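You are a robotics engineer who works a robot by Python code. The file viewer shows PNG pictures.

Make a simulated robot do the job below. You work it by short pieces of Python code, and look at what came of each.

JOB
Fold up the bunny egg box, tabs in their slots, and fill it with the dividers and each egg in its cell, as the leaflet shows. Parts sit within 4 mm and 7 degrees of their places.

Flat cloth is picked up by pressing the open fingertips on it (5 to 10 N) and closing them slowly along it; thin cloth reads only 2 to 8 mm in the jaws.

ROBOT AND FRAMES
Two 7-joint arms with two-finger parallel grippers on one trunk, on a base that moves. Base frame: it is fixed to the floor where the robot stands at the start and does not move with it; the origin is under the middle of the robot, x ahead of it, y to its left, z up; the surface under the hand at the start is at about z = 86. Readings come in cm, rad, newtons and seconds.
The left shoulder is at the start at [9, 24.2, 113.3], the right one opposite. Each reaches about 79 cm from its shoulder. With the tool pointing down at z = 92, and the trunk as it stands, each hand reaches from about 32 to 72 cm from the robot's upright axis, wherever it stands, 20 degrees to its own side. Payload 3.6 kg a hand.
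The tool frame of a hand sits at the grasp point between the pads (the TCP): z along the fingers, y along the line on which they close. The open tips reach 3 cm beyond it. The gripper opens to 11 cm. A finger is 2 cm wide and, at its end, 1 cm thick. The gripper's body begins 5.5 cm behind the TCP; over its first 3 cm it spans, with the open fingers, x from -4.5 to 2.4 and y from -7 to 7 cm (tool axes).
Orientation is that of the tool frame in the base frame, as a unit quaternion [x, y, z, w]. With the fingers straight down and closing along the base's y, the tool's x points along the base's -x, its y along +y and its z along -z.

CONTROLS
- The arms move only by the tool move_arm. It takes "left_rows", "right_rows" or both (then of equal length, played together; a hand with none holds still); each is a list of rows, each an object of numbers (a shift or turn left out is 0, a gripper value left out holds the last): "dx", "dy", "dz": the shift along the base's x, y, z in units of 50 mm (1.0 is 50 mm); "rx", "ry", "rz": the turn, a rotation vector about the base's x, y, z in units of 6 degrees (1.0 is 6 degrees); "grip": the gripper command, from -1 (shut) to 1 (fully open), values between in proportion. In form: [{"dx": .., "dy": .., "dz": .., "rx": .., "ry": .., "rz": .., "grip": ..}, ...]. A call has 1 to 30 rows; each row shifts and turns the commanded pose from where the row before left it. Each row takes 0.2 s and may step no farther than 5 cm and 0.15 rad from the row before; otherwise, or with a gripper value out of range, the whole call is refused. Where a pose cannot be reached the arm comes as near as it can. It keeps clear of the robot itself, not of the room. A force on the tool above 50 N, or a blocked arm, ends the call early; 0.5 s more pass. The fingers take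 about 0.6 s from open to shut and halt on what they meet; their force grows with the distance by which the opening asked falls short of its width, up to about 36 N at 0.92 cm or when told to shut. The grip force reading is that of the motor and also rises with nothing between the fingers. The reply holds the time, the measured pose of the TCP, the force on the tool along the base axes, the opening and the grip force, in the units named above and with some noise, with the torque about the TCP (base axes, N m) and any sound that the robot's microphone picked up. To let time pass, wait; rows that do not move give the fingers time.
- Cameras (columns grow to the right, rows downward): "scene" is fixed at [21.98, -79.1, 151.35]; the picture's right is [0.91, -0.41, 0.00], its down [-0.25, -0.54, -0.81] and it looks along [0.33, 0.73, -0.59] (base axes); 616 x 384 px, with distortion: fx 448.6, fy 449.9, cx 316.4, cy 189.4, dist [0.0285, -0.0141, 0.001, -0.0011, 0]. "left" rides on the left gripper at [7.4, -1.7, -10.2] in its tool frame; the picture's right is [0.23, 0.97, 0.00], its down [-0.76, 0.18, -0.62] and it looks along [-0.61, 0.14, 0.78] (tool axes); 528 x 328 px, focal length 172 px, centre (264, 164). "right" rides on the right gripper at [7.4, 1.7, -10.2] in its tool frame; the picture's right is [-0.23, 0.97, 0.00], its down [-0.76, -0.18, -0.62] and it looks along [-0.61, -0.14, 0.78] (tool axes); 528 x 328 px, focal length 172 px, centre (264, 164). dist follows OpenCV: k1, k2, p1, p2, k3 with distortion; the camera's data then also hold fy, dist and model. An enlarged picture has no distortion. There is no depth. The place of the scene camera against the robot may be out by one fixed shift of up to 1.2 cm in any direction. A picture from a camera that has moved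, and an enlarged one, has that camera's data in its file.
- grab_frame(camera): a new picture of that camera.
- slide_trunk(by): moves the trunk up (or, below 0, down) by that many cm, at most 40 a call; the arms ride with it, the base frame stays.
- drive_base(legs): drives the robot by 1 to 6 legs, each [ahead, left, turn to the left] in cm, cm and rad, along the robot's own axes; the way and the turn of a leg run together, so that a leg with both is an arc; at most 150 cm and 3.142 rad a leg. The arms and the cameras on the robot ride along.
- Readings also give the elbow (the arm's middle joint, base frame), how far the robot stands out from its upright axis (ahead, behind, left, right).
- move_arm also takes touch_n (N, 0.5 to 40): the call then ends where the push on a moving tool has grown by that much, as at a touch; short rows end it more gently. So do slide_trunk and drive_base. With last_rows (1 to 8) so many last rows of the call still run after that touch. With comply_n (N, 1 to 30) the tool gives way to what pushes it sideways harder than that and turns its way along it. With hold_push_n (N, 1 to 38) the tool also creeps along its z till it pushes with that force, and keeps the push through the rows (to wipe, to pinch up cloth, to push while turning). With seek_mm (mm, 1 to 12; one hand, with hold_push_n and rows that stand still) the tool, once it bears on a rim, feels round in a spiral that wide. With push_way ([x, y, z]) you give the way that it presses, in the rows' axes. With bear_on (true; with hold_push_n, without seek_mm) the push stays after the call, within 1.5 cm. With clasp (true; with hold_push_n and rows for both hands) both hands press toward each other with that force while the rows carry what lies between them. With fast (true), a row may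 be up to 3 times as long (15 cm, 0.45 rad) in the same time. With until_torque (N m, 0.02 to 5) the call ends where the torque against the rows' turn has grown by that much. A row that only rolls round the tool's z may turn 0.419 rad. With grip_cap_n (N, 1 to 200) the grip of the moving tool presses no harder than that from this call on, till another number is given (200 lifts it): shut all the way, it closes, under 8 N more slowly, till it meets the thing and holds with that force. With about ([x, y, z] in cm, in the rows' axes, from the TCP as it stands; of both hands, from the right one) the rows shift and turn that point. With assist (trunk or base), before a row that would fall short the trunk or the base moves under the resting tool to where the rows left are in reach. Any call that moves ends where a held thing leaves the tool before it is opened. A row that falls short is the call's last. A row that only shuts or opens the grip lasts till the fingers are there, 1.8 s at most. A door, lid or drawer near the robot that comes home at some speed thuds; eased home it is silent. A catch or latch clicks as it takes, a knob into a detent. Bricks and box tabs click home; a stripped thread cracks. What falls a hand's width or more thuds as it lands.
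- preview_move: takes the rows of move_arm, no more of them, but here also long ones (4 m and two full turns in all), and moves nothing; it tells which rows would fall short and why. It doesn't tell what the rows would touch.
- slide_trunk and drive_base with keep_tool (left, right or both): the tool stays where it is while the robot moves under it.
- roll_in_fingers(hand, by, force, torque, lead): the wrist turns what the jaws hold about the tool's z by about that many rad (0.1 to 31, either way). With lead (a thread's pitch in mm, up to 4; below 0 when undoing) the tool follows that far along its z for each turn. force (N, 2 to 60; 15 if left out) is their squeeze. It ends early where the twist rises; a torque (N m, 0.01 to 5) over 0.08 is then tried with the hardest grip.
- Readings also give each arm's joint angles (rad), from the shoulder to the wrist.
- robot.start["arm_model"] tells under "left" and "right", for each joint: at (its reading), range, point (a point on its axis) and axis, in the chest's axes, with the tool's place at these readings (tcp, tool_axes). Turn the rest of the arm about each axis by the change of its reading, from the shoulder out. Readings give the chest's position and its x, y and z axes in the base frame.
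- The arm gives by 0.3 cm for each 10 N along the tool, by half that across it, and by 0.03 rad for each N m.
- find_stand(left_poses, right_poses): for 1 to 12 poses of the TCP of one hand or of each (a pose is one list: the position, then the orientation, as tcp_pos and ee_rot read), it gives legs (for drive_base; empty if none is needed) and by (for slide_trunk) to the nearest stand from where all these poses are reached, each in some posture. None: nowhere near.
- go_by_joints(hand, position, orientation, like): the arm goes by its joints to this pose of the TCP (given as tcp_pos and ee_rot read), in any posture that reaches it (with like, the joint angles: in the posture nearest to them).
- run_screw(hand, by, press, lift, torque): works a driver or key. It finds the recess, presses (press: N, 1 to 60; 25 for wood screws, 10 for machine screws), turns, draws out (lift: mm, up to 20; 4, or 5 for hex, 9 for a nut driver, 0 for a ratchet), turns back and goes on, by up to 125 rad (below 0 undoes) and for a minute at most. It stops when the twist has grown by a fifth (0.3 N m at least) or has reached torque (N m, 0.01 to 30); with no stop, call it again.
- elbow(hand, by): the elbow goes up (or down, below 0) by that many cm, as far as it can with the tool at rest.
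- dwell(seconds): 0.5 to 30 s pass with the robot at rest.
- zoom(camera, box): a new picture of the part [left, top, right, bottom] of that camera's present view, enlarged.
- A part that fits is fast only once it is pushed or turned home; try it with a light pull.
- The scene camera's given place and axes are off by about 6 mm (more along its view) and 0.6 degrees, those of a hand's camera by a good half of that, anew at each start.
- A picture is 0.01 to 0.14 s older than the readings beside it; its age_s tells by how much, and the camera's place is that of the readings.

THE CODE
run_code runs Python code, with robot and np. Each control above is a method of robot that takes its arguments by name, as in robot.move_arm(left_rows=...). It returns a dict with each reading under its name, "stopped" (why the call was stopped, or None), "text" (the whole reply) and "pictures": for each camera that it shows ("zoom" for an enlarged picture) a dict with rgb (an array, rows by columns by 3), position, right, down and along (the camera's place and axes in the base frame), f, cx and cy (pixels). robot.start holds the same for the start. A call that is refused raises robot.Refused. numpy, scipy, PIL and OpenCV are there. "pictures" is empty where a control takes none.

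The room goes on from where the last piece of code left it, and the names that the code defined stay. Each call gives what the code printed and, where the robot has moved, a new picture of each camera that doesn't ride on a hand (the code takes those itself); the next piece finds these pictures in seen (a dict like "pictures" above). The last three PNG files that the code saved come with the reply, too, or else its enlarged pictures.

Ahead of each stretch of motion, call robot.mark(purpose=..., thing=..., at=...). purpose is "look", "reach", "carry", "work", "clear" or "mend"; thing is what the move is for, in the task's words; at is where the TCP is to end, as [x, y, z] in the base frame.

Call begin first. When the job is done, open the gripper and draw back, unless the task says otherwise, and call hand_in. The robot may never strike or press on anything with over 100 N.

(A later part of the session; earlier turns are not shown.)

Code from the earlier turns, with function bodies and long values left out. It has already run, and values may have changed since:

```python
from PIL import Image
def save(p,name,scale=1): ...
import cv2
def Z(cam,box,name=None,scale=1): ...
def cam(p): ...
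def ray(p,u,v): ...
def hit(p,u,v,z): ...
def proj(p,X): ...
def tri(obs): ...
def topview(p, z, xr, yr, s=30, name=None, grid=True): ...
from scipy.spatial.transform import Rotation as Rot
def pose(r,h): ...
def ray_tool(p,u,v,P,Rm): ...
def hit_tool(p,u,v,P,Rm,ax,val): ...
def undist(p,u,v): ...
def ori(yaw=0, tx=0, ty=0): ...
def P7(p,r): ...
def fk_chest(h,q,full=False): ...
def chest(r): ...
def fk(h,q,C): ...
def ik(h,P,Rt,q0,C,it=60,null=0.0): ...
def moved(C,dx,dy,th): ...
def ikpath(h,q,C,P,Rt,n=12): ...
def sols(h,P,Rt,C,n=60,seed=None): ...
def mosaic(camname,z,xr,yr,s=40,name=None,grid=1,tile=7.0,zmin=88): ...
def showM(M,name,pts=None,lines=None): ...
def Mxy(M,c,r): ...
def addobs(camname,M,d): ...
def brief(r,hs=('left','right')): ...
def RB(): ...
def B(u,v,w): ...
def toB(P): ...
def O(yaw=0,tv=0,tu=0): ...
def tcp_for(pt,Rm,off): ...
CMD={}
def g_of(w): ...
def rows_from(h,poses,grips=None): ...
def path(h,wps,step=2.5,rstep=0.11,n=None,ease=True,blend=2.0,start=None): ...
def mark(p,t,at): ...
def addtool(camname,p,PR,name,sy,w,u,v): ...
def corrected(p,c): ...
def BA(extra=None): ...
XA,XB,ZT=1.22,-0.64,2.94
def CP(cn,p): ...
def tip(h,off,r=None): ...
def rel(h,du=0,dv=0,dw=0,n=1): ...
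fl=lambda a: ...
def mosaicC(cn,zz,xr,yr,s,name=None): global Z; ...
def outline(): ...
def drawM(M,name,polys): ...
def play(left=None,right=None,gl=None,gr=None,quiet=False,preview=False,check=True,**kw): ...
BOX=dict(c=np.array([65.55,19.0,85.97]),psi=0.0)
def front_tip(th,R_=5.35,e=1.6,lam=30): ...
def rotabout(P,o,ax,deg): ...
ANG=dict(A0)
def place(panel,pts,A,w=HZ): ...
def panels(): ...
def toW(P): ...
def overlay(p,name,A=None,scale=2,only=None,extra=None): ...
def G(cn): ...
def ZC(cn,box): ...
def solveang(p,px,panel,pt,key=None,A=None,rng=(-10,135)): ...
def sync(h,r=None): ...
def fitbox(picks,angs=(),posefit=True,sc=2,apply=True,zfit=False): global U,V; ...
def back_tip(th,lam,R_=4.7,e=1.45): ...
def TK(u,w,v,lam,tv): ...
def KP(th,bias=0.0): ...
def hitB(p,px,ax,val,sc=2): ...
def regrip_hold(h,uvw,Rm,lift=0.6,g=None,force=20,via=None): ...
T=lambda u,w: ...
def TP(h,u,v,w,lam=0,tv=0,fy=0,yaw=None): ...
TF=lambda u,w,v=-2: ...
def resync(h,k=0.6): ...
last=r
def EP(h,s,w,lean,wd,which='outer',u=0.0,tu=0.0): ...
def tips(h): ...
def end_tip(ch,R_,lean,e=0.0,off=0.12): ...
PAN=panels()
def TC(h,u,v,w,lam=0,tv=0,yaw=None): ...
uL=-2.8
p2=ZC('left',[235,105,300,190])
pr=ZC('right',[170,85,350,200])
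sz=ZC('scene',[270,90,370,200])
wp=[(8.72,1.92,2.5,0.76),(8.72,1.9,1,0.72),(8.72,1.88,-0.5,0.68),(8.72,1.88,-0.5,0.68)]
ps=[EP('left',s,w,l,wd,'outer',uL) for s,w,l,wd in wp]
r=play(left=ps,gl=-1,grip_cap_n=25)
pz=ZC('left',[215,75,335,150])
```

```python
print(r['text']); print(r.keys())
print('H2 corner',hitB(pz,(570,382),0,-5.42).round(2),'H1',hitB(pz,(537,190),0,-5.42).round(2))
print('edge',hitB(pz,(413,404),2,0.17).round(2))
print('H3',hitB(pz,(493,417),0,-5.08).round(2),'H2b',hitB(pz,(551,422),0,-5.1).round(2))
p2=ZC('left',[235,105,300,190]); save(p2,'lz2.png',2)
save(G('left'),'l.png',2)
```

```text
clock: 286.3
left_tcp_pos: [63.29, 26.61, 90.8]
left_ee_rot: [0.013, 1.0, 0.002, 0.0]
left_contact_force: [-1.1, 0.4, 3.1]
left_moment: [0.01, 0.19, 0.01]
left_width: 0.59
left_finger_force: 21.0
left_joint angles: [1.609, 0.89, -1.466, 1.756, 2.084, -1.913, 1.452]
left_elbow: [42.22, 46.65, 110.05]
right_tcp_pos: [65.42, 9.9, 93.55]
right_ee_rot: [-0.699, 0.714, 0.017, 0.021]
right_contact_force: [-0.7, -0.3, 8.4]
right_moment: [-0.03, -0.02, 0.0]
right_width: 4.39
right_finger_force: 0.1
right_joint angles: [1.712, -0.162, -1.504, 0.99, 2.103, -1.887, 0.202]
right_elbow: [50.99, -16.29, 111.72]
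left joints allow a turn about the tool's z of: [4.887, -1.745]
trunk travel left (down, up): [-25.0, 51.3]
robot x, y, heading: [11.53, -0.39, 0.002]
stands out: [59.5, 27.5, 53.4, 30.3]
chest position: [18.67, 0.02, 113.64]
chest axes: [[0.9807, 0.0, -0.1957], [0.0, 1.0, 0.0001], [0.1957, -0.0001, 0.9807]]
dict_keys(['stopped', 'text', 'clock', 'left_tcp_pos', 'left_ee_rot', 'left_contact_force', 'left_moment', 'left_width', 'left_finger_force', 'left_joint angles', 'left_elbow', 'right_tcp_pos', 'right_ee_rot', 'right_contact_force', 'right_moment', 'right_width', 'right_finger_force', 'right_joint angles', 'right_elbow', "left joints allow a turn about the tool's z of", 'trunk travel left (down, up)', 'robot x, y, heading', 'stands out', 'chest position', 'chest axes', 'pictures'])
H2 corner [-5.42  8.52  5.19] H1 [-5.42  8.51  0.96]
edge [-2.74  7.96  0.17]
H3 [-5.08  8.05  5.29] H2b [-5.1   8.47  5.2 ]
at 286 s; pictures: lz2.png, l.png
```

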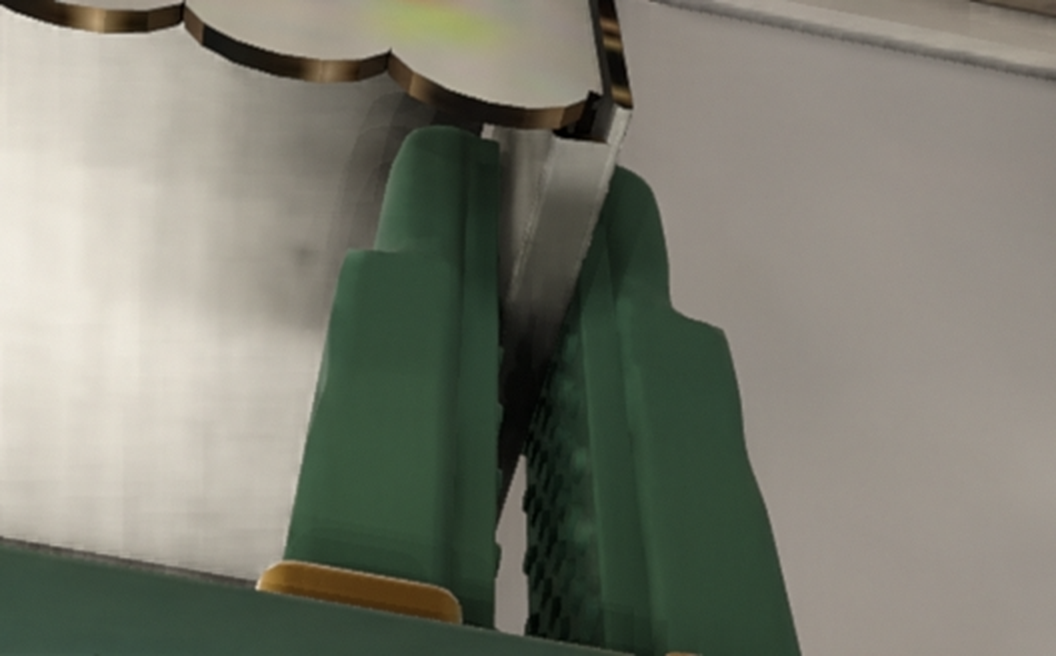

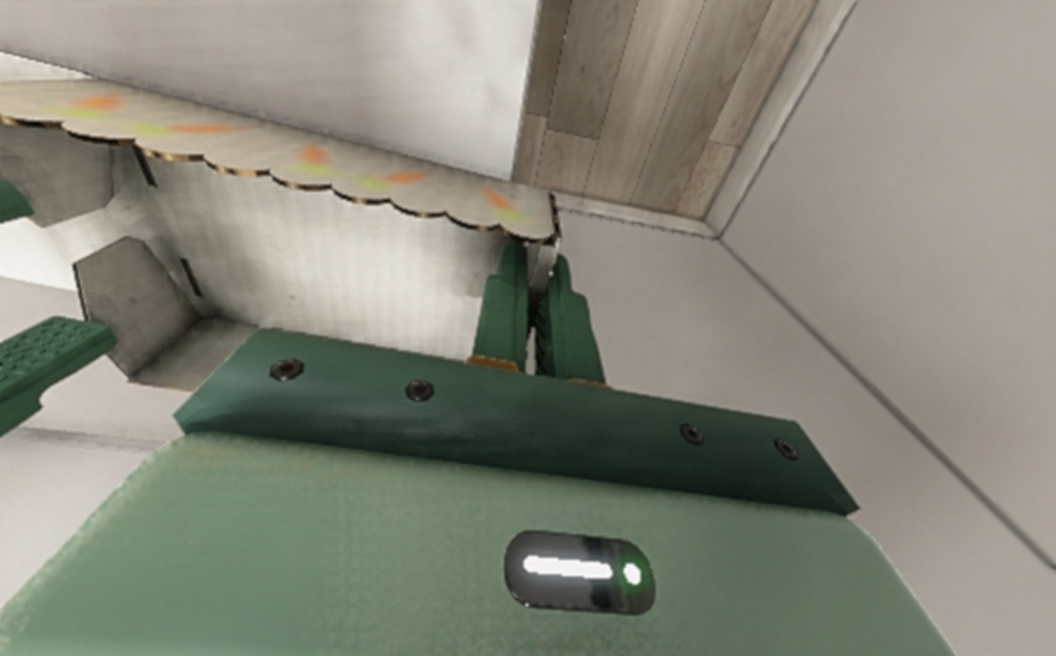

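```python
resync('left',0.8)
mark('work','left end (check that the tabs hold)',CMD['left'][0])
r=play(left=[CMD['left']]*3,gl=g_of(1.5)); print(tips('left')); print([k for k in r if 'sound' in k or 'hear' in k])
pz=ZC('left',[215,75,335,150]); save(pz,'lz.png',2)
p2=ZC('left',[235,105,300,190]); save(p2,'lz2.png',2)
```

```text
t=287.7 stopped=None
 left: p=[63.32, 26.59, 90.64] q=[0.013, 1.0, 0.002, 0.0] F=[-0.2, -0.8, 0.0] M=[0.0, 0.02, -0.01] w=1.5 gf=0.7
 right: p=[65.43, 9.9, 93.54] q=[-0.699, 0.714, 0.017, 0.021] F=[-0.9, -0.4, 7.6] M=[0.02, -0.03, 0.0] w=4.39 gf=0.1 
 left joints allow a turn about the tool's z of: [4.887, -1.571]
('outer', array([-2.7 ,  9.02,  1.73]), 'inner', array([-2.71,  7.52,  1.73]))
[]
at 288 s; pictures: scene, lz.png, lz2.png
```

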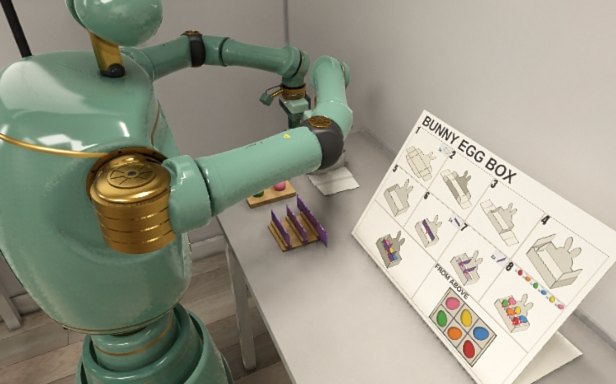

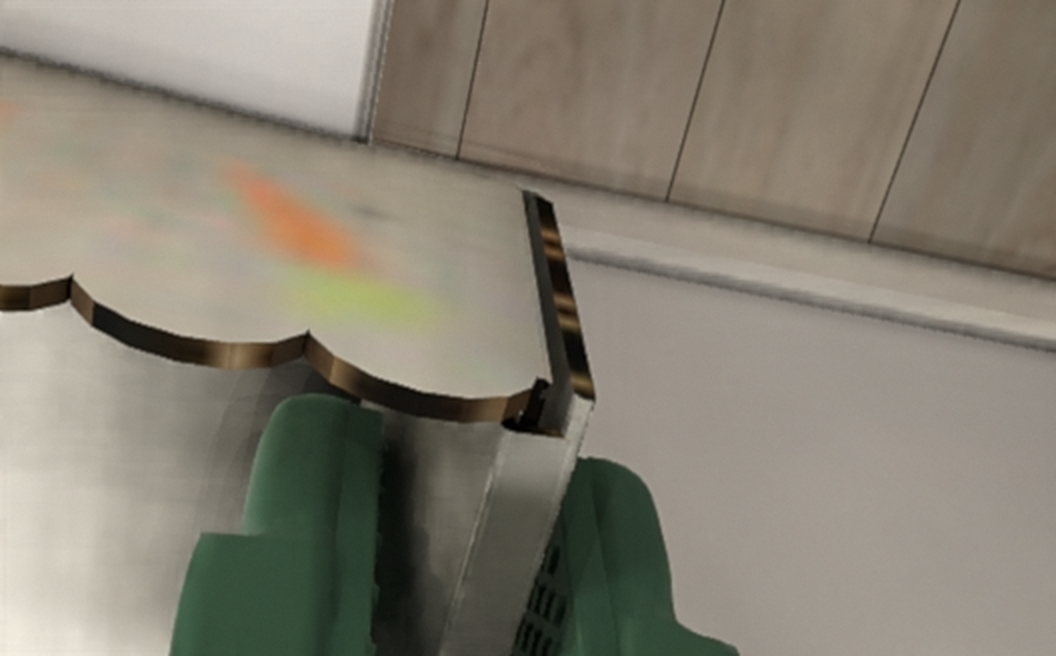

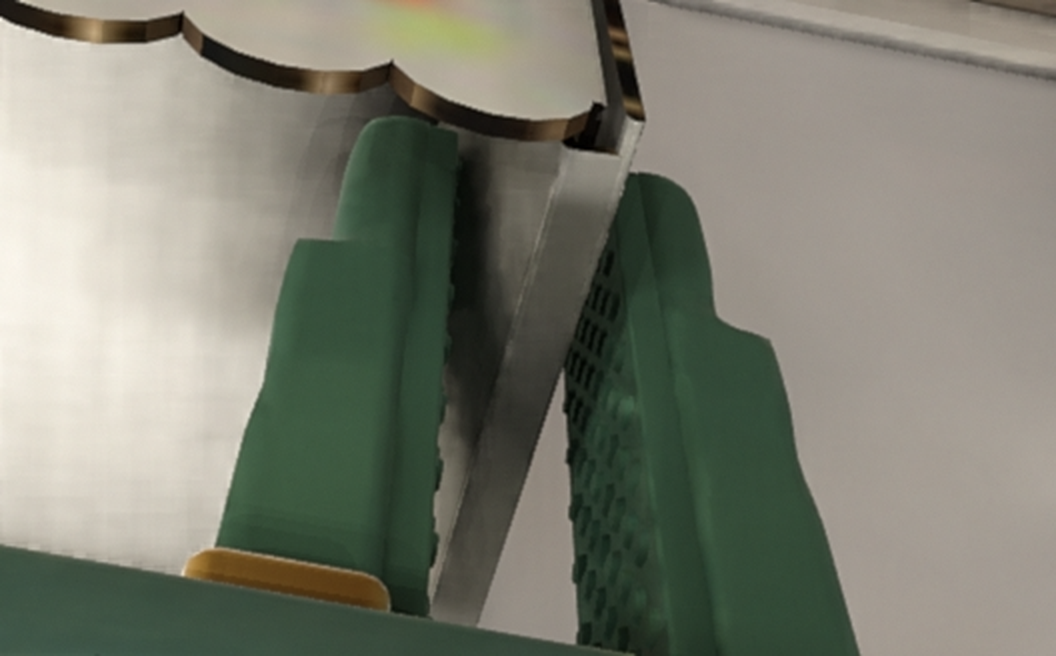

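```python
print('H2 corner',hitB(pz,(583,397),0,-5.27).round(2),'H1',hitB(pz,(540,197),0,-5.27).round(2),'H3',hitB(pz,(505,427),0,-4.93).round(2),'H2b',hitB(pz,(565,436),0,-4.95).round(2),'edge',hitB(pz,(360,402),2,0.17).round(2))
resync('left',0.8)
P0,R0=CMD['left']
mark('work','left end inner flap (tabs into their slots)',P0+[0,0,-0.6])
r=play(left=[(P0+[0,0,0.1],R0),(P0+[0,0,0.2],R0),(P0+[0,0,0.2],R0),(P0+[0,0,0.2],R0)],gl=-1,grip_cap_n=9); print(tips('left'))
pz0=ZC('left',[215,75,335,150]); save(pz0,'lz0.png',2)
r=play(left=rel('left',0,0,-0.75,6)); print(tips('left'))
pz=ZC('left',[215,75,335,150]); save(pz,'lz.png',2)
```

```text
H2 corner [-5.27  8.61  4.57] H1 [-5.27  8.54  0.09] H3 [-4.93  8.11  4.62] H2b [-4.95  8.57  4.59] edge [-2.83  7.29  0.17]
t=288.6 stopped=None
 left: p=[63.13, 26.72, 90.98] q=[0.01, 1.0, 0.003, 0.0] F=[-0.2, 2.3, 0.0] M=[0.15, -0.04, 0.04] w=0.61 gf=12.8
 right: p=[65.52, 9.86, 93.49] q=[-0.7, 0.714, 0.016, 0.02] F=[-1.0, -1.7, 7.5] M=[-0.09, -0.03, -0.03] w=4.38 gf=0.1 
 left joints allow a turn about the tool's z of: [4.887, -1.571]
('outer', array([-2.9 ,  8.7 ,  2.07]), 'inner', array([-2.9 ,  8.09,  2.07]))
t=289.9 stopped=None
 left: p=[63.13, 26.83, 90.68] q=[0.011, 1.0, 0.003, 0.001] F=[0.2, 3.2, 9.9] M=[0.12, 0.14, 0.05] w=0.61 gf=13.0
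 right: p=[65.5, 9.91, 93.51] q=[-0.699, 0.714, 0.016, 0.021] F=[0.3, 1.3, 5.8] M=[0.0, -0.03, 0.01] w=4.39 gf=0.1 
 left joints allow a turn about the tool's z of: [4.887, -1.571]
('outer', array([-2.9 ,  8.81,  1.77]), 'inner', array([-2.9 ,  8.2 ,  1.77]))
at 290 s; pictures: scene, lz0.png, lz.png
```

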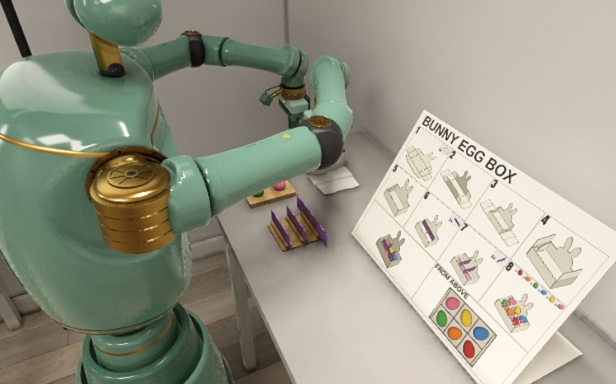

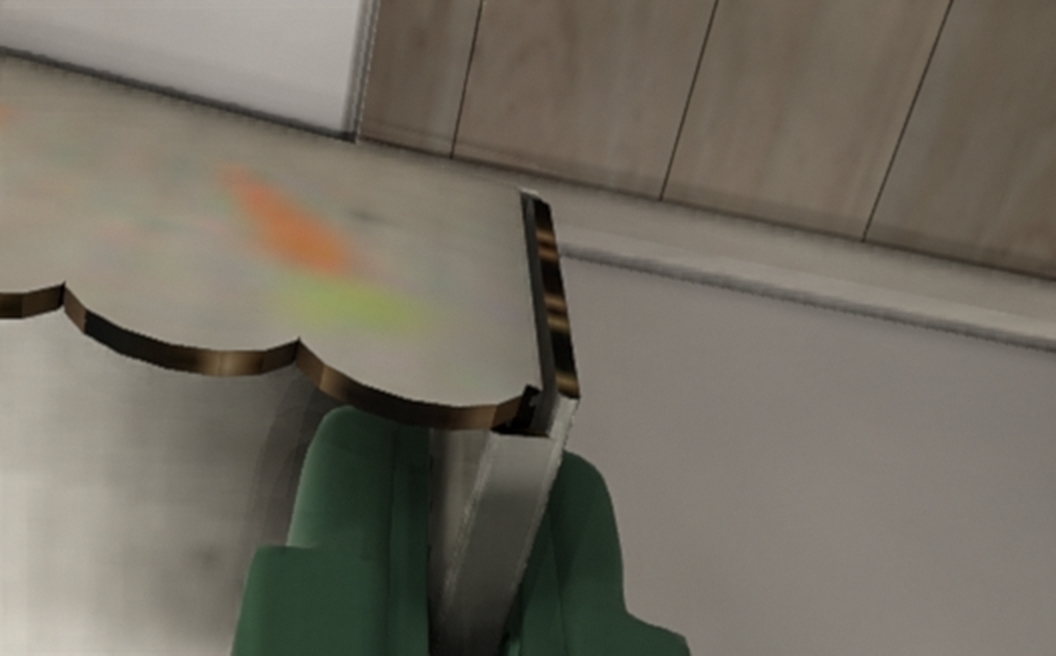

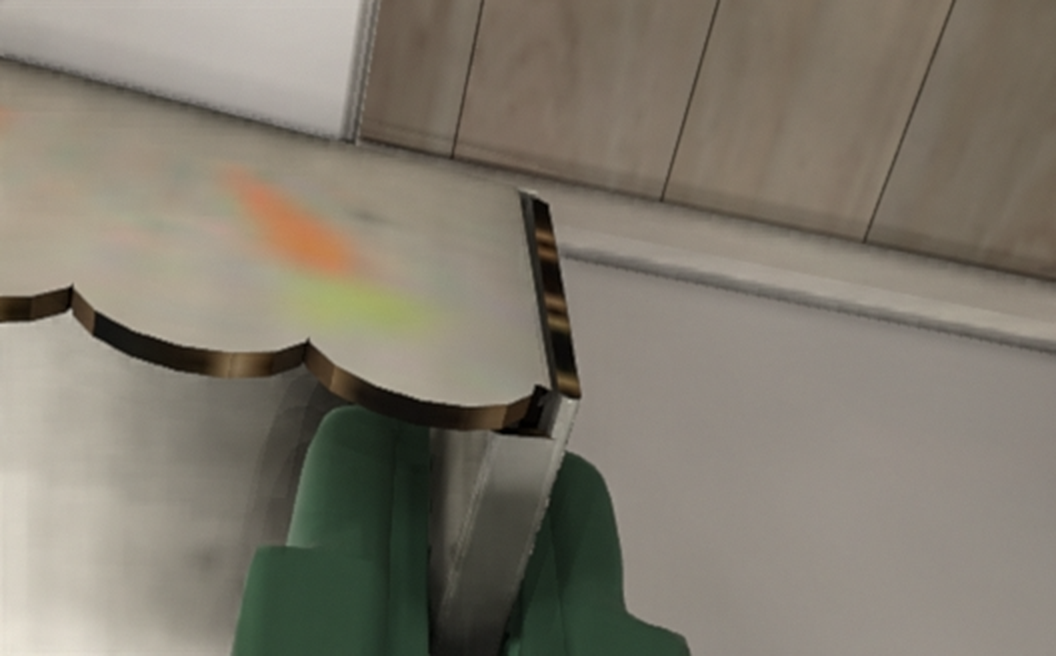

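```python
mark('work','left end inner flap (tabs into their slots)',CMD['left'][0]+[0,0,-0.4])
r=play(left=[CMD['left']]*2+rel('left',0,0,-0.4,4)+rel('left',0,0,-0.4,1),gl=-1,grip_cap_n=4); print(tips('left'))
pz=ZC('left',[215,75,335,150]); save(pz,'lz.png',2)
```

```text
t=291.4 stopped=None
 left: p=[63.05, 26.72, 90.53] q=[0.012, 1.0, 0.003, 0.002] F=[1.7, 3.6, 16.0] M=[0.13, 0.0, 0.04] w=0.63 gf=13.4
 right: p=[65.48, 9.87, 93.51] q=[-0.699, 0.714, 0.016, 0.021] F=[1.0, 0.7, 6.4] M=[0.01, 0.0, 0.03] w=4.39 gf=0.1 
 left joints allow a turn about the tool's z of: [4.887, -1.571] | heard: click, click
('outer', array([-2.97,  8.71,  1.62]), 'inner', array([-2.97,  8.08,  1.62]))
at 291 s; pictures: scene, lz.png
```

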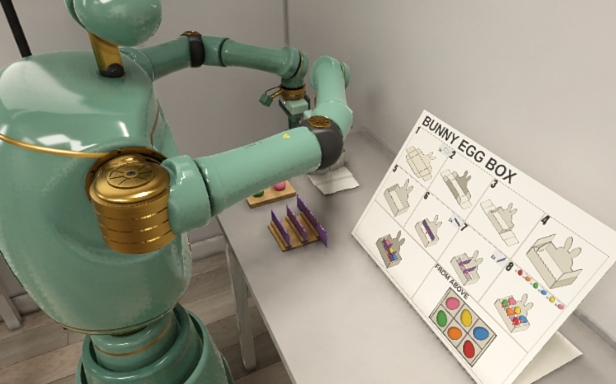

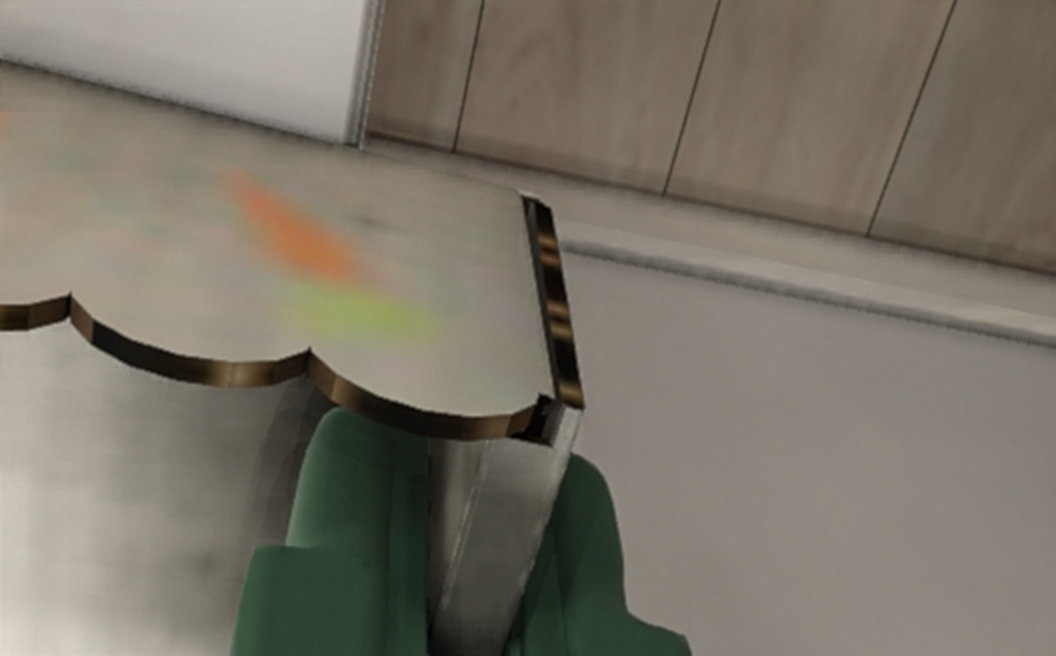

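```python
Pl,Rl=pose(last,'left'); Pc,Rc=CMD['left']; print(Pl-Pc)
lp=[(Pc+np.array([0,0,0.2*i]),Rc) for i in (1,2,3)]
rp=rel('right',0,0,0.3)+rel('right',0,0,0.6)+rel('right',0,-0.2,0.95)+rel('right',0,-0.7,1.1)+rel('right',0,-1.3,1.1)+rel('right',0,-1.8,1.0)
mark('clear','right corner flaps (let go)',rp[-1][0])
r=play(left=lp,right=rp); print(tips('left'), tip('right',[.17,0,ZT]))
pr=ZC('right',[170,85,350,200]); save(pr,'rz.png',2)
pl=ZC('left',[0,10,170,200]); save(pl,'lz.png',2)
```

```text
[-0.261529    0.1227011   0.80852316]
t=292.9 stopped=None
 left: p=[63.28, 26.67, 90.47] q=[0.011, 1.0, 0.001, 0.002] F=[0.3, 1.4, 2.7] M=[0.04, -0.1, 0.01] w=0.62 gf=12.8
 right: p=[65.53, 7.86, 94.18] q=[-0.699, 0.714, 0.017, 0.02] F=[-0.6, -0.6, -0.2] M=[0.0, 0.0, 0.0] w=4.38 gf=0.1 
 left joints allow a turn about the tool's z of: [4.887, -1.571] | right joints allow a turn about the tool's z of: [3.142, -3.491]
('outer', array([-2.74,  8.65,  1.56]), 'inner', array([-2.74,  8.03,  1.56])) [  0.24346756 -10.43475112   5.26515147]
at 293 s; pictures: scene, rz.png, lz.png
```

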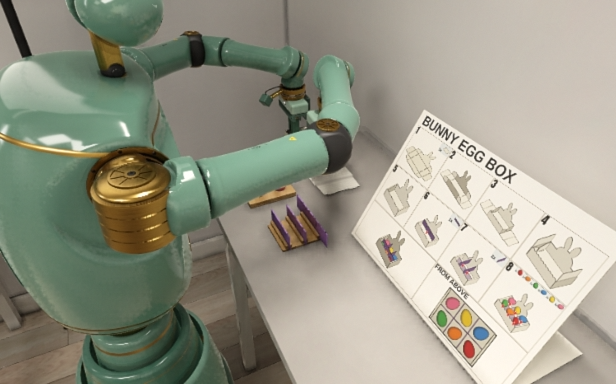

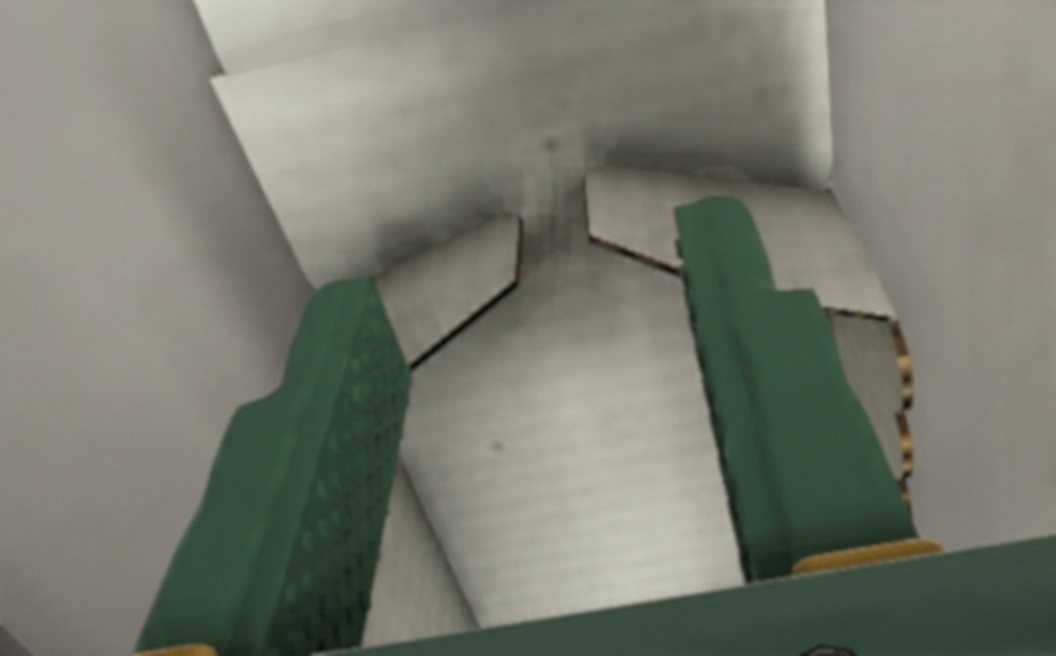

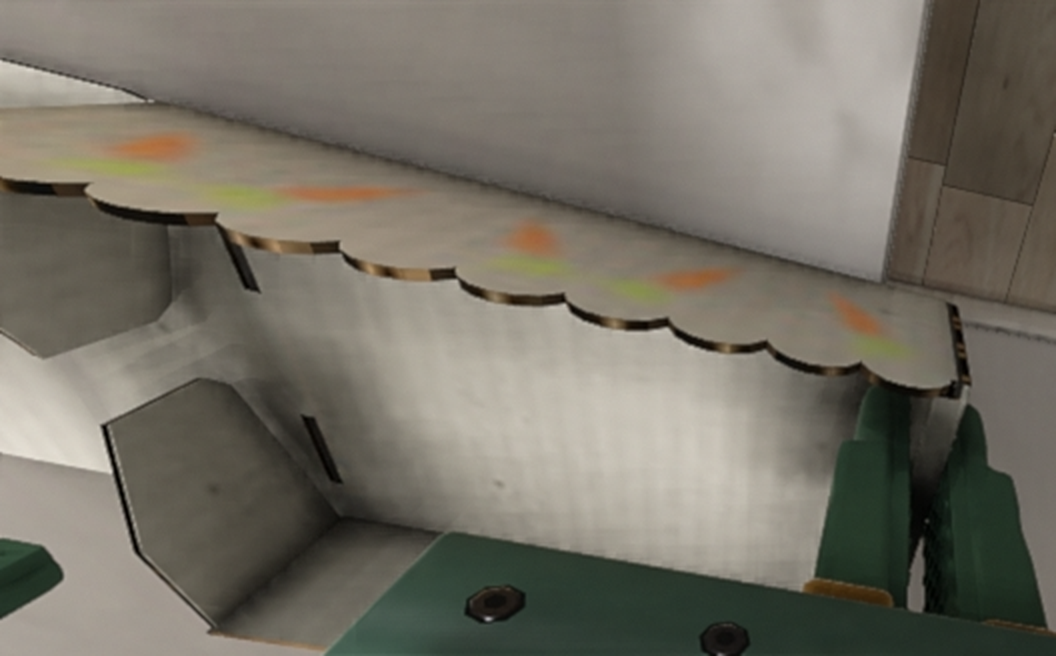

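```python
print(PAN['FR'],PAN['KR'],PAN['R1'],PAN['R3'],PAN['B'])
picks=[(pr,(212,78),'R1',(5.42,-13.1)),(pr,(832,188),'R1',(-5.42,-8.52)),
       (pr,(590,237),'FR',(-8.37,-13.15),0.085),(pr,(517,284),'KR',(8.37,-13.15),0.085),(pr,(893,319),'FR',(-9.92,-8.2),0.085),
       (pl,(106,427),'KR',(8.37,-13.15),0.085),(pl,(136,550),'KR',(9.9,-10.7),0.085),(pl,(212,630),'KR',(9.92,-8.2),0.085),(pl,(42,357),'FR',(-8.37,-13.15),0.085),
       (pl,(953,305),'B',(-5.42,8.52),0.17)]
fitbox(picks,angs=('FR','KR','F','K'),apply=False)
```

```text
[(-5.55, -8.2), (-9.92, -8.2), (-9.9, -10.7), (-8.37, -13.15), (-5.85, -13.15), (-5.55, -12.8)] [(5.55, -8.2), (9.92, -8.2), (9.9, -10.7), (8.37, -13.15), (5.85, -13.15), (5.55, -12.8)] [(-5.42, -8.52), (-5.42, -13.1), (5.42, -13.1), (5.42, -8.52)] [(-5.08, -13.68), (-4.87, -18.21), (4.87, -18.21), (5.08, -13.68)] [(-5.38, -8.52), (-5.38, 8.52), (5.38, 8.52), (5.38, -8.52)]
box [65.68 18.5 ] -1.23 {'FR': np.float64(68.7), 'KR': np.float64(75.3), 'F': np.float64(89.9), 'K': np.float64(89.5)} err [0.1  0.26 0.04 0.11 0.05 0.06 0.12 0.08 0.1  0.18]
at 293 s; pictures: none, as the robot has not moved
```

```python
fitbox(picks,angs=('FR','KR','F','K'),apply=True)
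resync('right',1.0)
wps=[TC('right',0,-10.9,4.2,0,0),TC('right',0,-10.7,2.7,0,0),TC('right',0,-9.2,2.5,0,0),TC('right',0,-7.1,2.5,0,0)]
ps=path('right',wps,step=0.9,blend=1.0)
mark('work','right corner flaps (fold in)',ps[-1][0])
r=play(right=ps); print(tip('right',[.17,0,ZT]))
pl=ZC('left',[0,10,170,200]); save(pl,'lz.png',2)
pr=ZC('right',[170,85,350,200]); save(pr,'rz.png',2)
```

```text
box [65.68 18.5 ] -1.23 {'FR': np.float64(68.7), 'KR': np.float64(75.3), 'F': np.float64(89.9), 'K': np.float64(89.5)} err [0.1  0.26 0.04 0.11 0.05 0.06 0.12 0.08 0.1  0.18]
t=295.3 stopped=None
 left: p=[63.26, 26.67, 90.45] q=[0.011, 1.0, 0.001, 0.003] F=[0.0, 0.3, 3.6] M=[0.02, -0.08, 0.07] w=0.62 gf=13.1
 right: p=[65.28, 11.71, 91.4] q=[-0.699, 0.715, -0.001, -0.002] F=[0.5, -0.7, 0.8] M=[-0.03, 0.02, 0.02] w=4.38 gf=0.1 
 right joints allow a turn about the tool's z of: [3.142, -3.142]
[-0.25719679 -6.98234284  2.49075339]
at 295 s; pictures: scene, lz.png, rz.png
```

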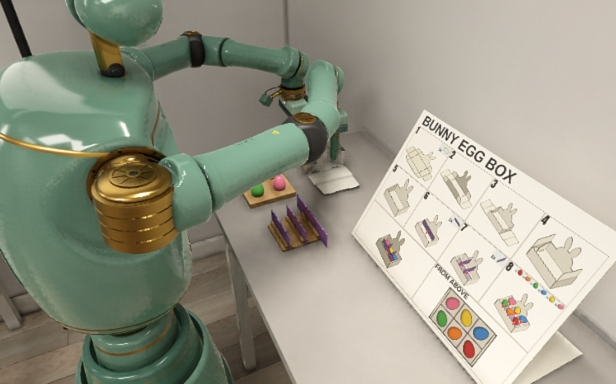

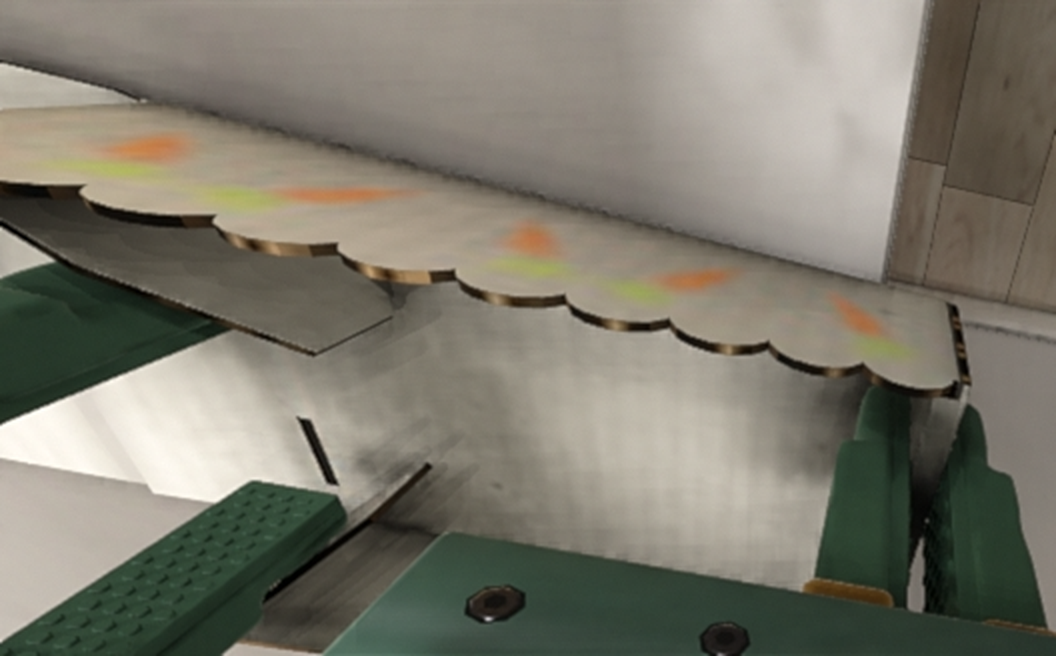

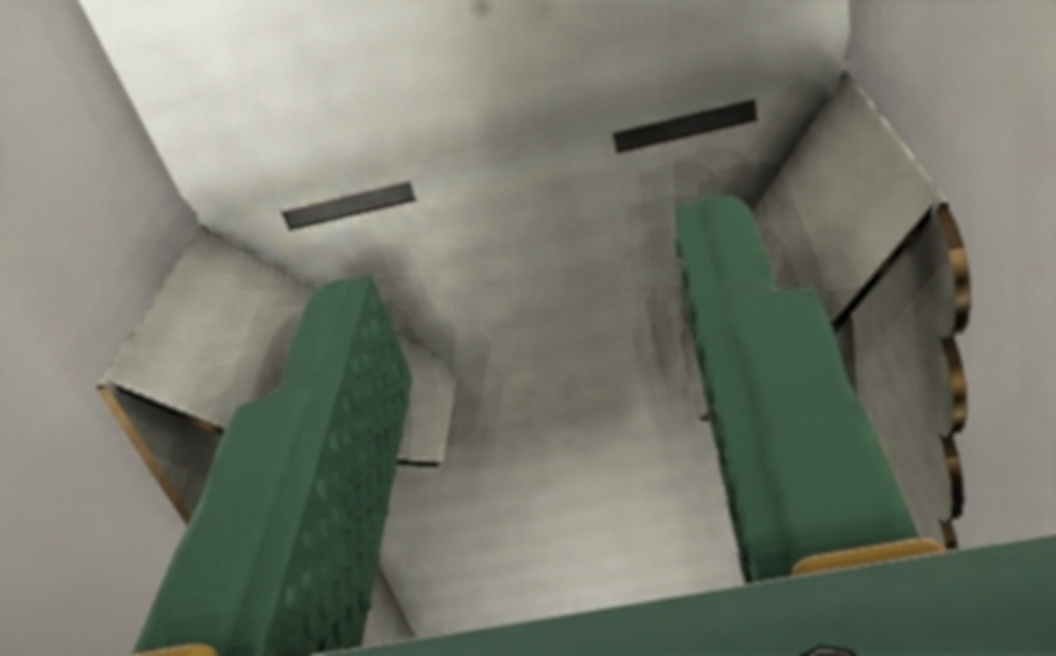

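```python
for px in [(281,212),(289,229),(415,200),(410,182),(613,133),(617,153),(758,120),(755,100)]:
    print(hitB(pr,px,2,0.17).round(2))
picks=[(pr,(441,465),'KR',(8.37,-13.15),0.085),(pr,(706,418),'FR',(-8.37,-13.15),0.085),(pr,(110,384),'KR',(9.92,-8.2),0.085),(pr,(936,205),'FR',(-9.92,-8.2),0.085),
       (pl,(315,353),'FR',(-8.37,-13.15),0.085),(pl,(372,520),'KR',(8.37,-13.15),0.085)]
ANG.update(FR=135,KR=130)
fitbox(picks,angs=('FR','KR'),apply=False)
```

```text
[ 4.01 -8.06  0.17]
[ 4.   -7.74  0.17]
[ 1.73 -7.73  0.17]
[ 1.71 -8.05  0.17]
[-1.73 -8.06  0.17]
[-1.73 -7.72  0.17]
[-4.02 -7.72  0.17]
[-4.01 -8.05  0.17]
box [65.62 18.59] -0.88 {'FR': np.float64(141.2), 'KR': np.float64(137.2)} err [0.1  0.02 0.12 0.14 0.16 0.15]
at 295 s; pictures: none, as the robot has not moved
```

```python
mark('work','right corner flaps (hold the fold)',CMD['right'][0])
r=robot.dwell(seconds=26); last=r; brief(r)
BOX['c']=np.array([65.64,18.58,85.97]); BOX['psi']=-1.05; U=RB().apply([1,0,0]); V=RB().apply([0,1,0])
def dirv(a): a=np.radians(a); return np.array([np.cos(a),np.sin(a)])
def chain(t1,ph,k=0.53):
    H1=np.array([8.52,0.085]); H2=H1+4.58*dirv(t1); H3=H2+0.58*dirv(t1+k*ph); return H1,H2,H3,H3+4.73*dirv(t1+ph)
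def axes2(l): l=np.radians(l); return np.array([-np.sin(l),-np.cos(l)]),np.array([-np.cos(l),np.sin(l)])
def fing(P,l,sg=1):
    z,y=axes2(l); y=y*sg; C=P+0.55*y-0.5*z
    arc=[C+0.5*(np.cos(a)*z+np.sin(a)*y) for a in np.linspace(0,np.pi/2,9)]
    return np.array([P-8.5*z,P]+arc+[P-2.4*z+1.05*y,P-2.4*z+1.35*y,P-8.5*z+1.6*y])
def itip(t1,ph,l,rc=3.6):
    """inner pad tip (s,w) so that the finger bears on the flap's printed face"""
    H1,H2,H3,E=chain(t1,ph); tot=t1+ph; d=dirv(tot); n=dirv(tot-90); z,y=axes2(l)
    if tot<90-l:
        e=4.73-rc+0.5; return E+0.085*n+e*z-1.05*y
    F=fing(np.zeros(2),l)[1:11]; dep=(F@n).min(); C=0.55*y-0.5*z
    return H3+(rc-C@d)*d+(0.085-dep)*n
SEQ=[(14,9,40,.3,3.65),(22,15,40,.3,3.65),(30,21,40,.3,3.65),(38,27,40,1.2,3.6),(46,33,40,2.2,3.55),(54,40,40,3.2,3.45),(62,48,38,4.2,3.35),(70,56,36,4.2,3.25),(77,65,34,4.2,3.15),(82,75,30,4.2,3.1),(86,88,25,3.8,3.1),(88,102,20,3.4,3.15),(89,115,15,3.2,3.2)]
im=np.full((800,1300,3),255,np.uint8); f=lambda P:np.round(np.c_[(np.atleast_2d(P)[:,0]-2)*50,760-np.atleast_2d(P)[:,1]*50]).astype(np.int32)
cv2.line(im,(0,760),(1300,760),(0,0,0))
for i,(t1,ph,l,wd,rc) in enumerate(SEQ):
    P=itip(t1,ph,l,rc); z,y=axes2(l); print(t1,ph,P.round(2),(P-wd*y).round(2))
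    if i%2==0:
        c=[(200,0,0),(0,150,0),(0,0,200),(200,120,0),(150,0,150),(0,150,150),(0,0,0)][i//2]
        cv2.polylines(im,[f(np.array(chain(t1,ph)))],False,c,3); cv2.polylines(im,[f(fing(P,l))],True,c,1); cv2.polylines(im,[f(fing(P-wd*y,l,-1))],True,c,1)
Image.fromarray(im).save('plan.png')
```

```text
t=321.4 stopped=None
 left: p=[63.26, 26.66, 90.45] q=[0.011, 1.0, 0.001, 0.002] F=[0.4, 2.3, 4.2] M=[-0.03, -0.07, 0.03] w=0.62 gf=13.2
 right: p=[65.29, 11.69, 91.39] q=[-0.699, 0.715, 0.0, -0.001] F=[0.1, -1.2, 0.6] M=[-0.01, 0.02, 0.03] w=4.38 gf=0.1 
 
14 9 [17.69  1.26] [17.92  1.07]
22 15 [16.89  2.98] [17.12  2.79]
30 21 [15.77  4.49] [16.   4.3]
38 27 [14.63  5.64] [15.55  4.87]
46 33 [13.31  6.54] [15.    5.12]
54 40 [11.8  7.1] [14.25  5.04]
62 48 [10.23  7.32] [13.54  4.74]
70 56 [8.7 7.2] [12.1   4.74]
77 65 [7.39 6.76] [10.87  4.42]
82 75 [6.48 6.21] [10.12  4.11]
86 88 [5.73 5.45] [9.17 3.85]
88 102 [5.33 4.59] [8.52 3.43]
89 115 [5.24 3.78] [8.33 2.95]
at 321 s; pictures: scene, plan.png
```

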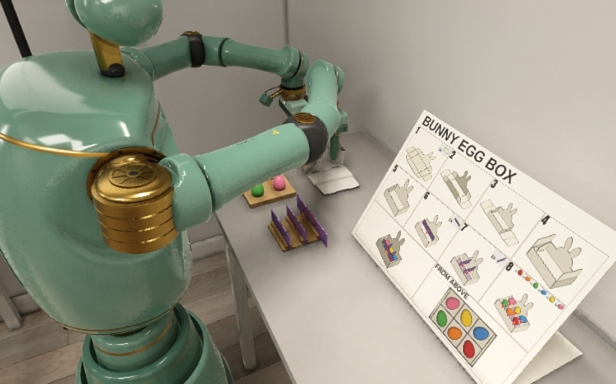

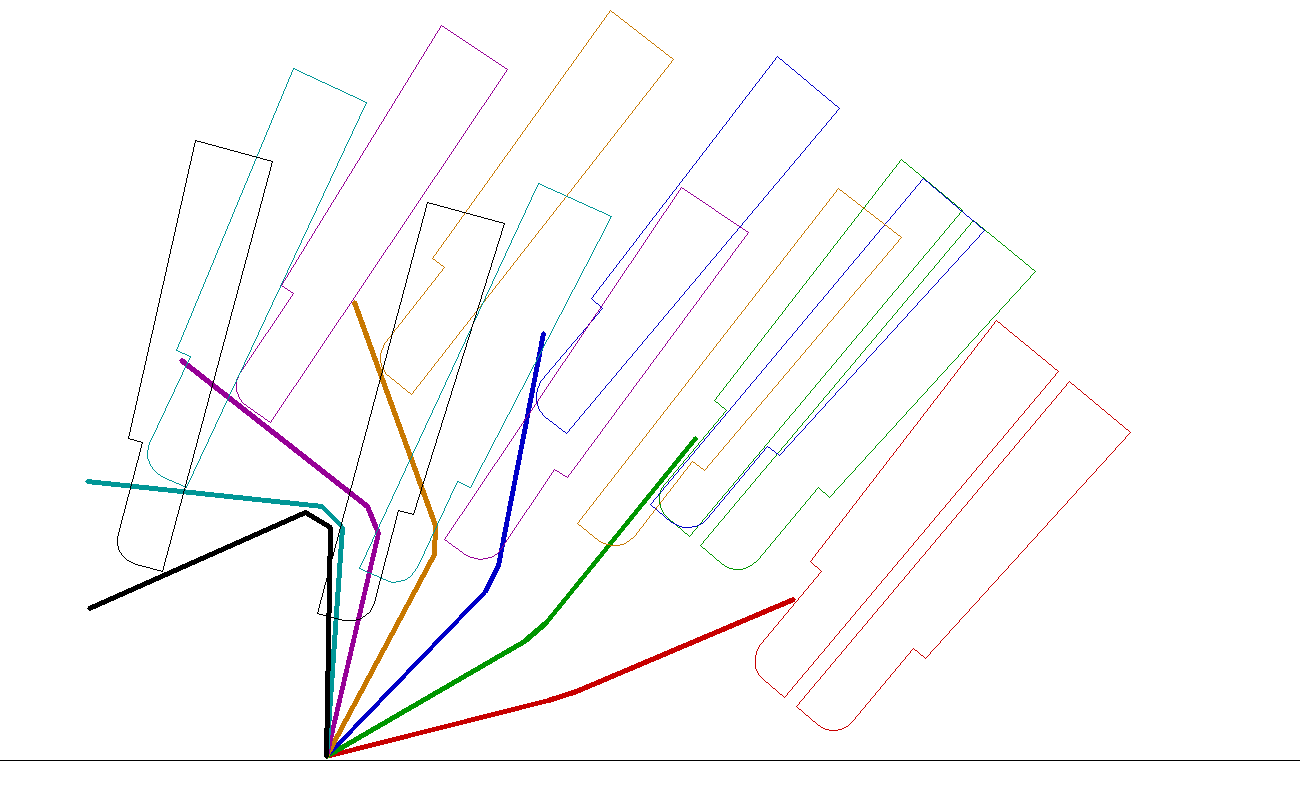

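```python
uR=-2.8
resync('right',0.8); resync('left',0.8)
L0=CMD['left']; piv=B(0,8.6,0)
def Ltilt(a,lift):
    Rq=Rot.from_rotvec(-np.radians(a)*U); return (piv+Rq.apply(L0[0]-piv)+[0,0,lift],Rq*L0[1])
print('tip height when tilted',(Rot.from_rotvec(-np.radians(6.5)*U).apply(B(0,-18.4,0)-piv)))
a=path('right',[TC('right',0,-10.6,2.7,0,0),TC('right',0,-12.5,6.0,0,0)],step=1.6,blend=1.2,ease=False)
mid=TC('right',-1.5,-17,7.0,0,-18,45)
b=path('right',[mid,EP('right',21.3,5.0,35,0.3,'inner',uR),EP('right',19.5,1.45,35,0.3,'inner',uR)],step=2.2,rstep=0.14,blend=2.0,start=a[-1])
rp=a+b; N=len(rp); print(len(a),len(b))
gr=[None]*len(a)+[g_of(x) for x in np.linspace(4.0,0.3,9)]
k=np.clip((np.arange(N)+1-len(a)-4)/10,0,1); k=3*k**2-2*k**3
lp=[Ltilt(6.8*x,0.35*min(1,3*x)) for x in k]
play(left=lp[:30],right=rp[:30],preview=True)
```

```text
tip height when tilted [ -0.49159267 -26.82193552   3.05648677]
5 19
every row is in reach
at 321 s; pictures: scene
```

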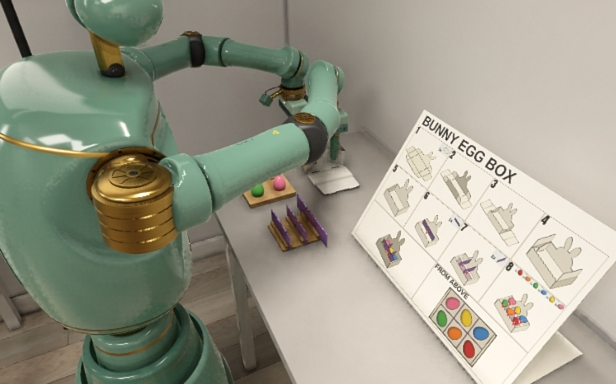

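```python
mark('reach','right end panel (get a finger under it)',rp[-1][0])
r=play(left=lp,right=rp,gl=-1,gr=gr,grip_cap_n=25); print(tips('right'))
pl=ZC('left',[0,10,170,200]); save(pl,'lz.png',2)
pr=G('right'); save(pr,'r.png',2)
sz=ZC('scene',[270,100,400,220]); save(sz,'sz.png',2)
```

```text
t=326.6 stopped=None
 left: p=[63.23, 27.29, 90.74] q=[0.013, 0.998, -0.056, -0.003] F=[-0.2, 0.3, -0.7] M=[0.02, 0.02, -0.01] w=0.6 gf=22.0
 right: p=[62.85, -2.57, 89.96] q=[0.008, 0.953, 0.302, 0.002] F=[0.5, 1.2, -0.5] M=[-0.02, 0.0, -0.03] w=0.21 gf=0.0 
 left joints allow a turn about the tool's z of: [4.887, -1.745] | right joints allow a turn about the tool's z of: [2.443, -4.538]
('outer', array([ -2.7 , -19.59,   1.53]), 'inner', array([ -2.7 , -19.42,   1.65]))
at 327 s; pictures: scene, lz.png, r.png, sz.png
```

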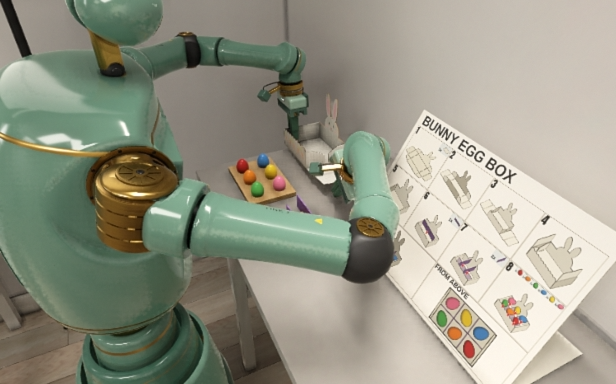

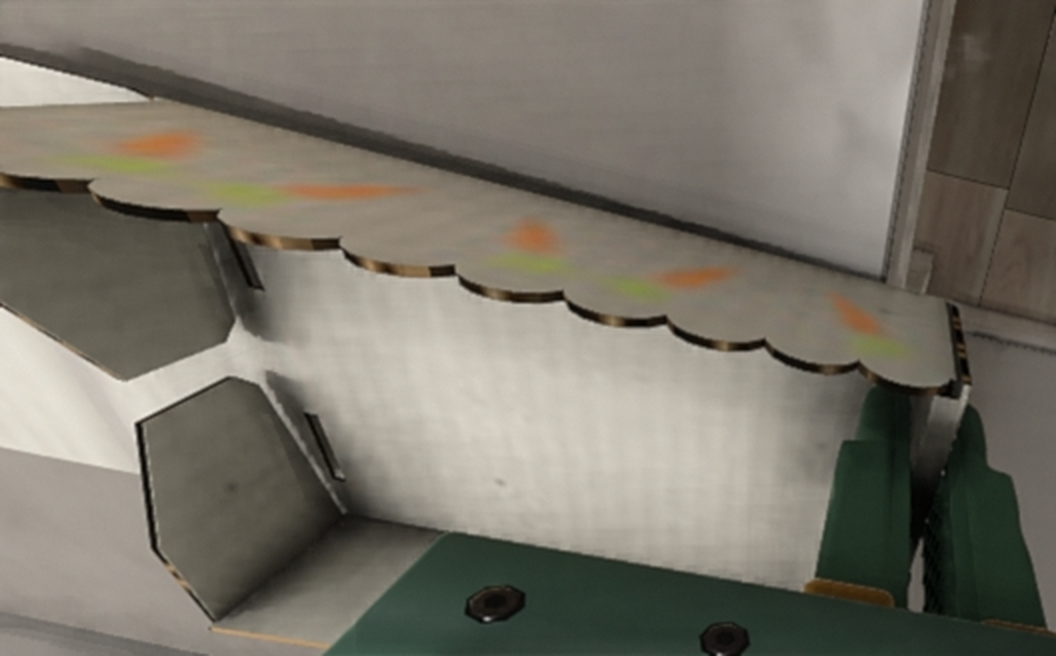

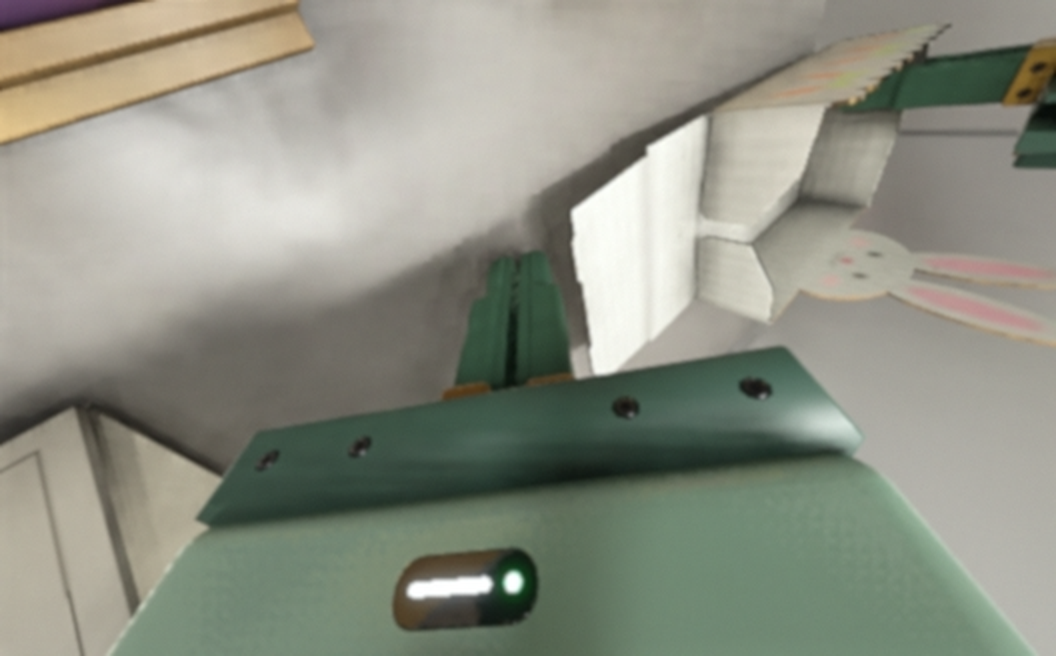

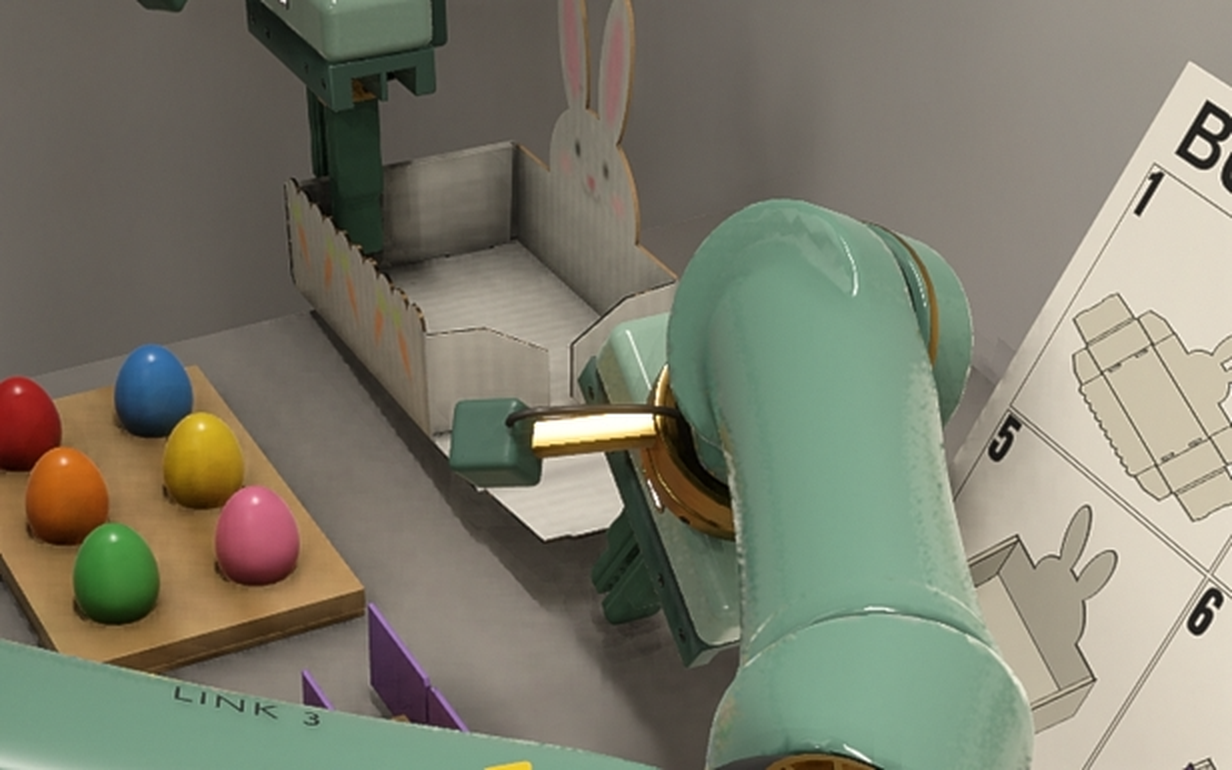

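```python
def tri2(*obs,sc=2):
    A=np.zeros((3,3)); b=np.zeros(3); rs=[]
    for p,px in obs:
        o,d=ray(p,(px[0]+.5)/sc-.5,(px[1]+.5)/sc-.5); M=np.eye(3)-np.outer(d,d); A+=M; b+=M@o; rs.append((o,M))
    X=np.linalg.solve(A,b); return X,[round(float(np.linalg.norm(M@(X-o))),2) for o,M in rs]
X,e=tri2((pr,(572,211)),(sz,(545,540))); print(toB(X).round(2),e)
print(hitB(pr,(572,211),0,-4.87).round(2), hitB(sz,(545,540),0,-4.87).round(2))
```

```text
[ -5.02 -18.11   3.47] [0.08, 0.08]
[ -4.87 -17.74   2.97] [ -4.87 -17.95   3.35]
at 327 s; pictures: none, as the robot has not moved
```

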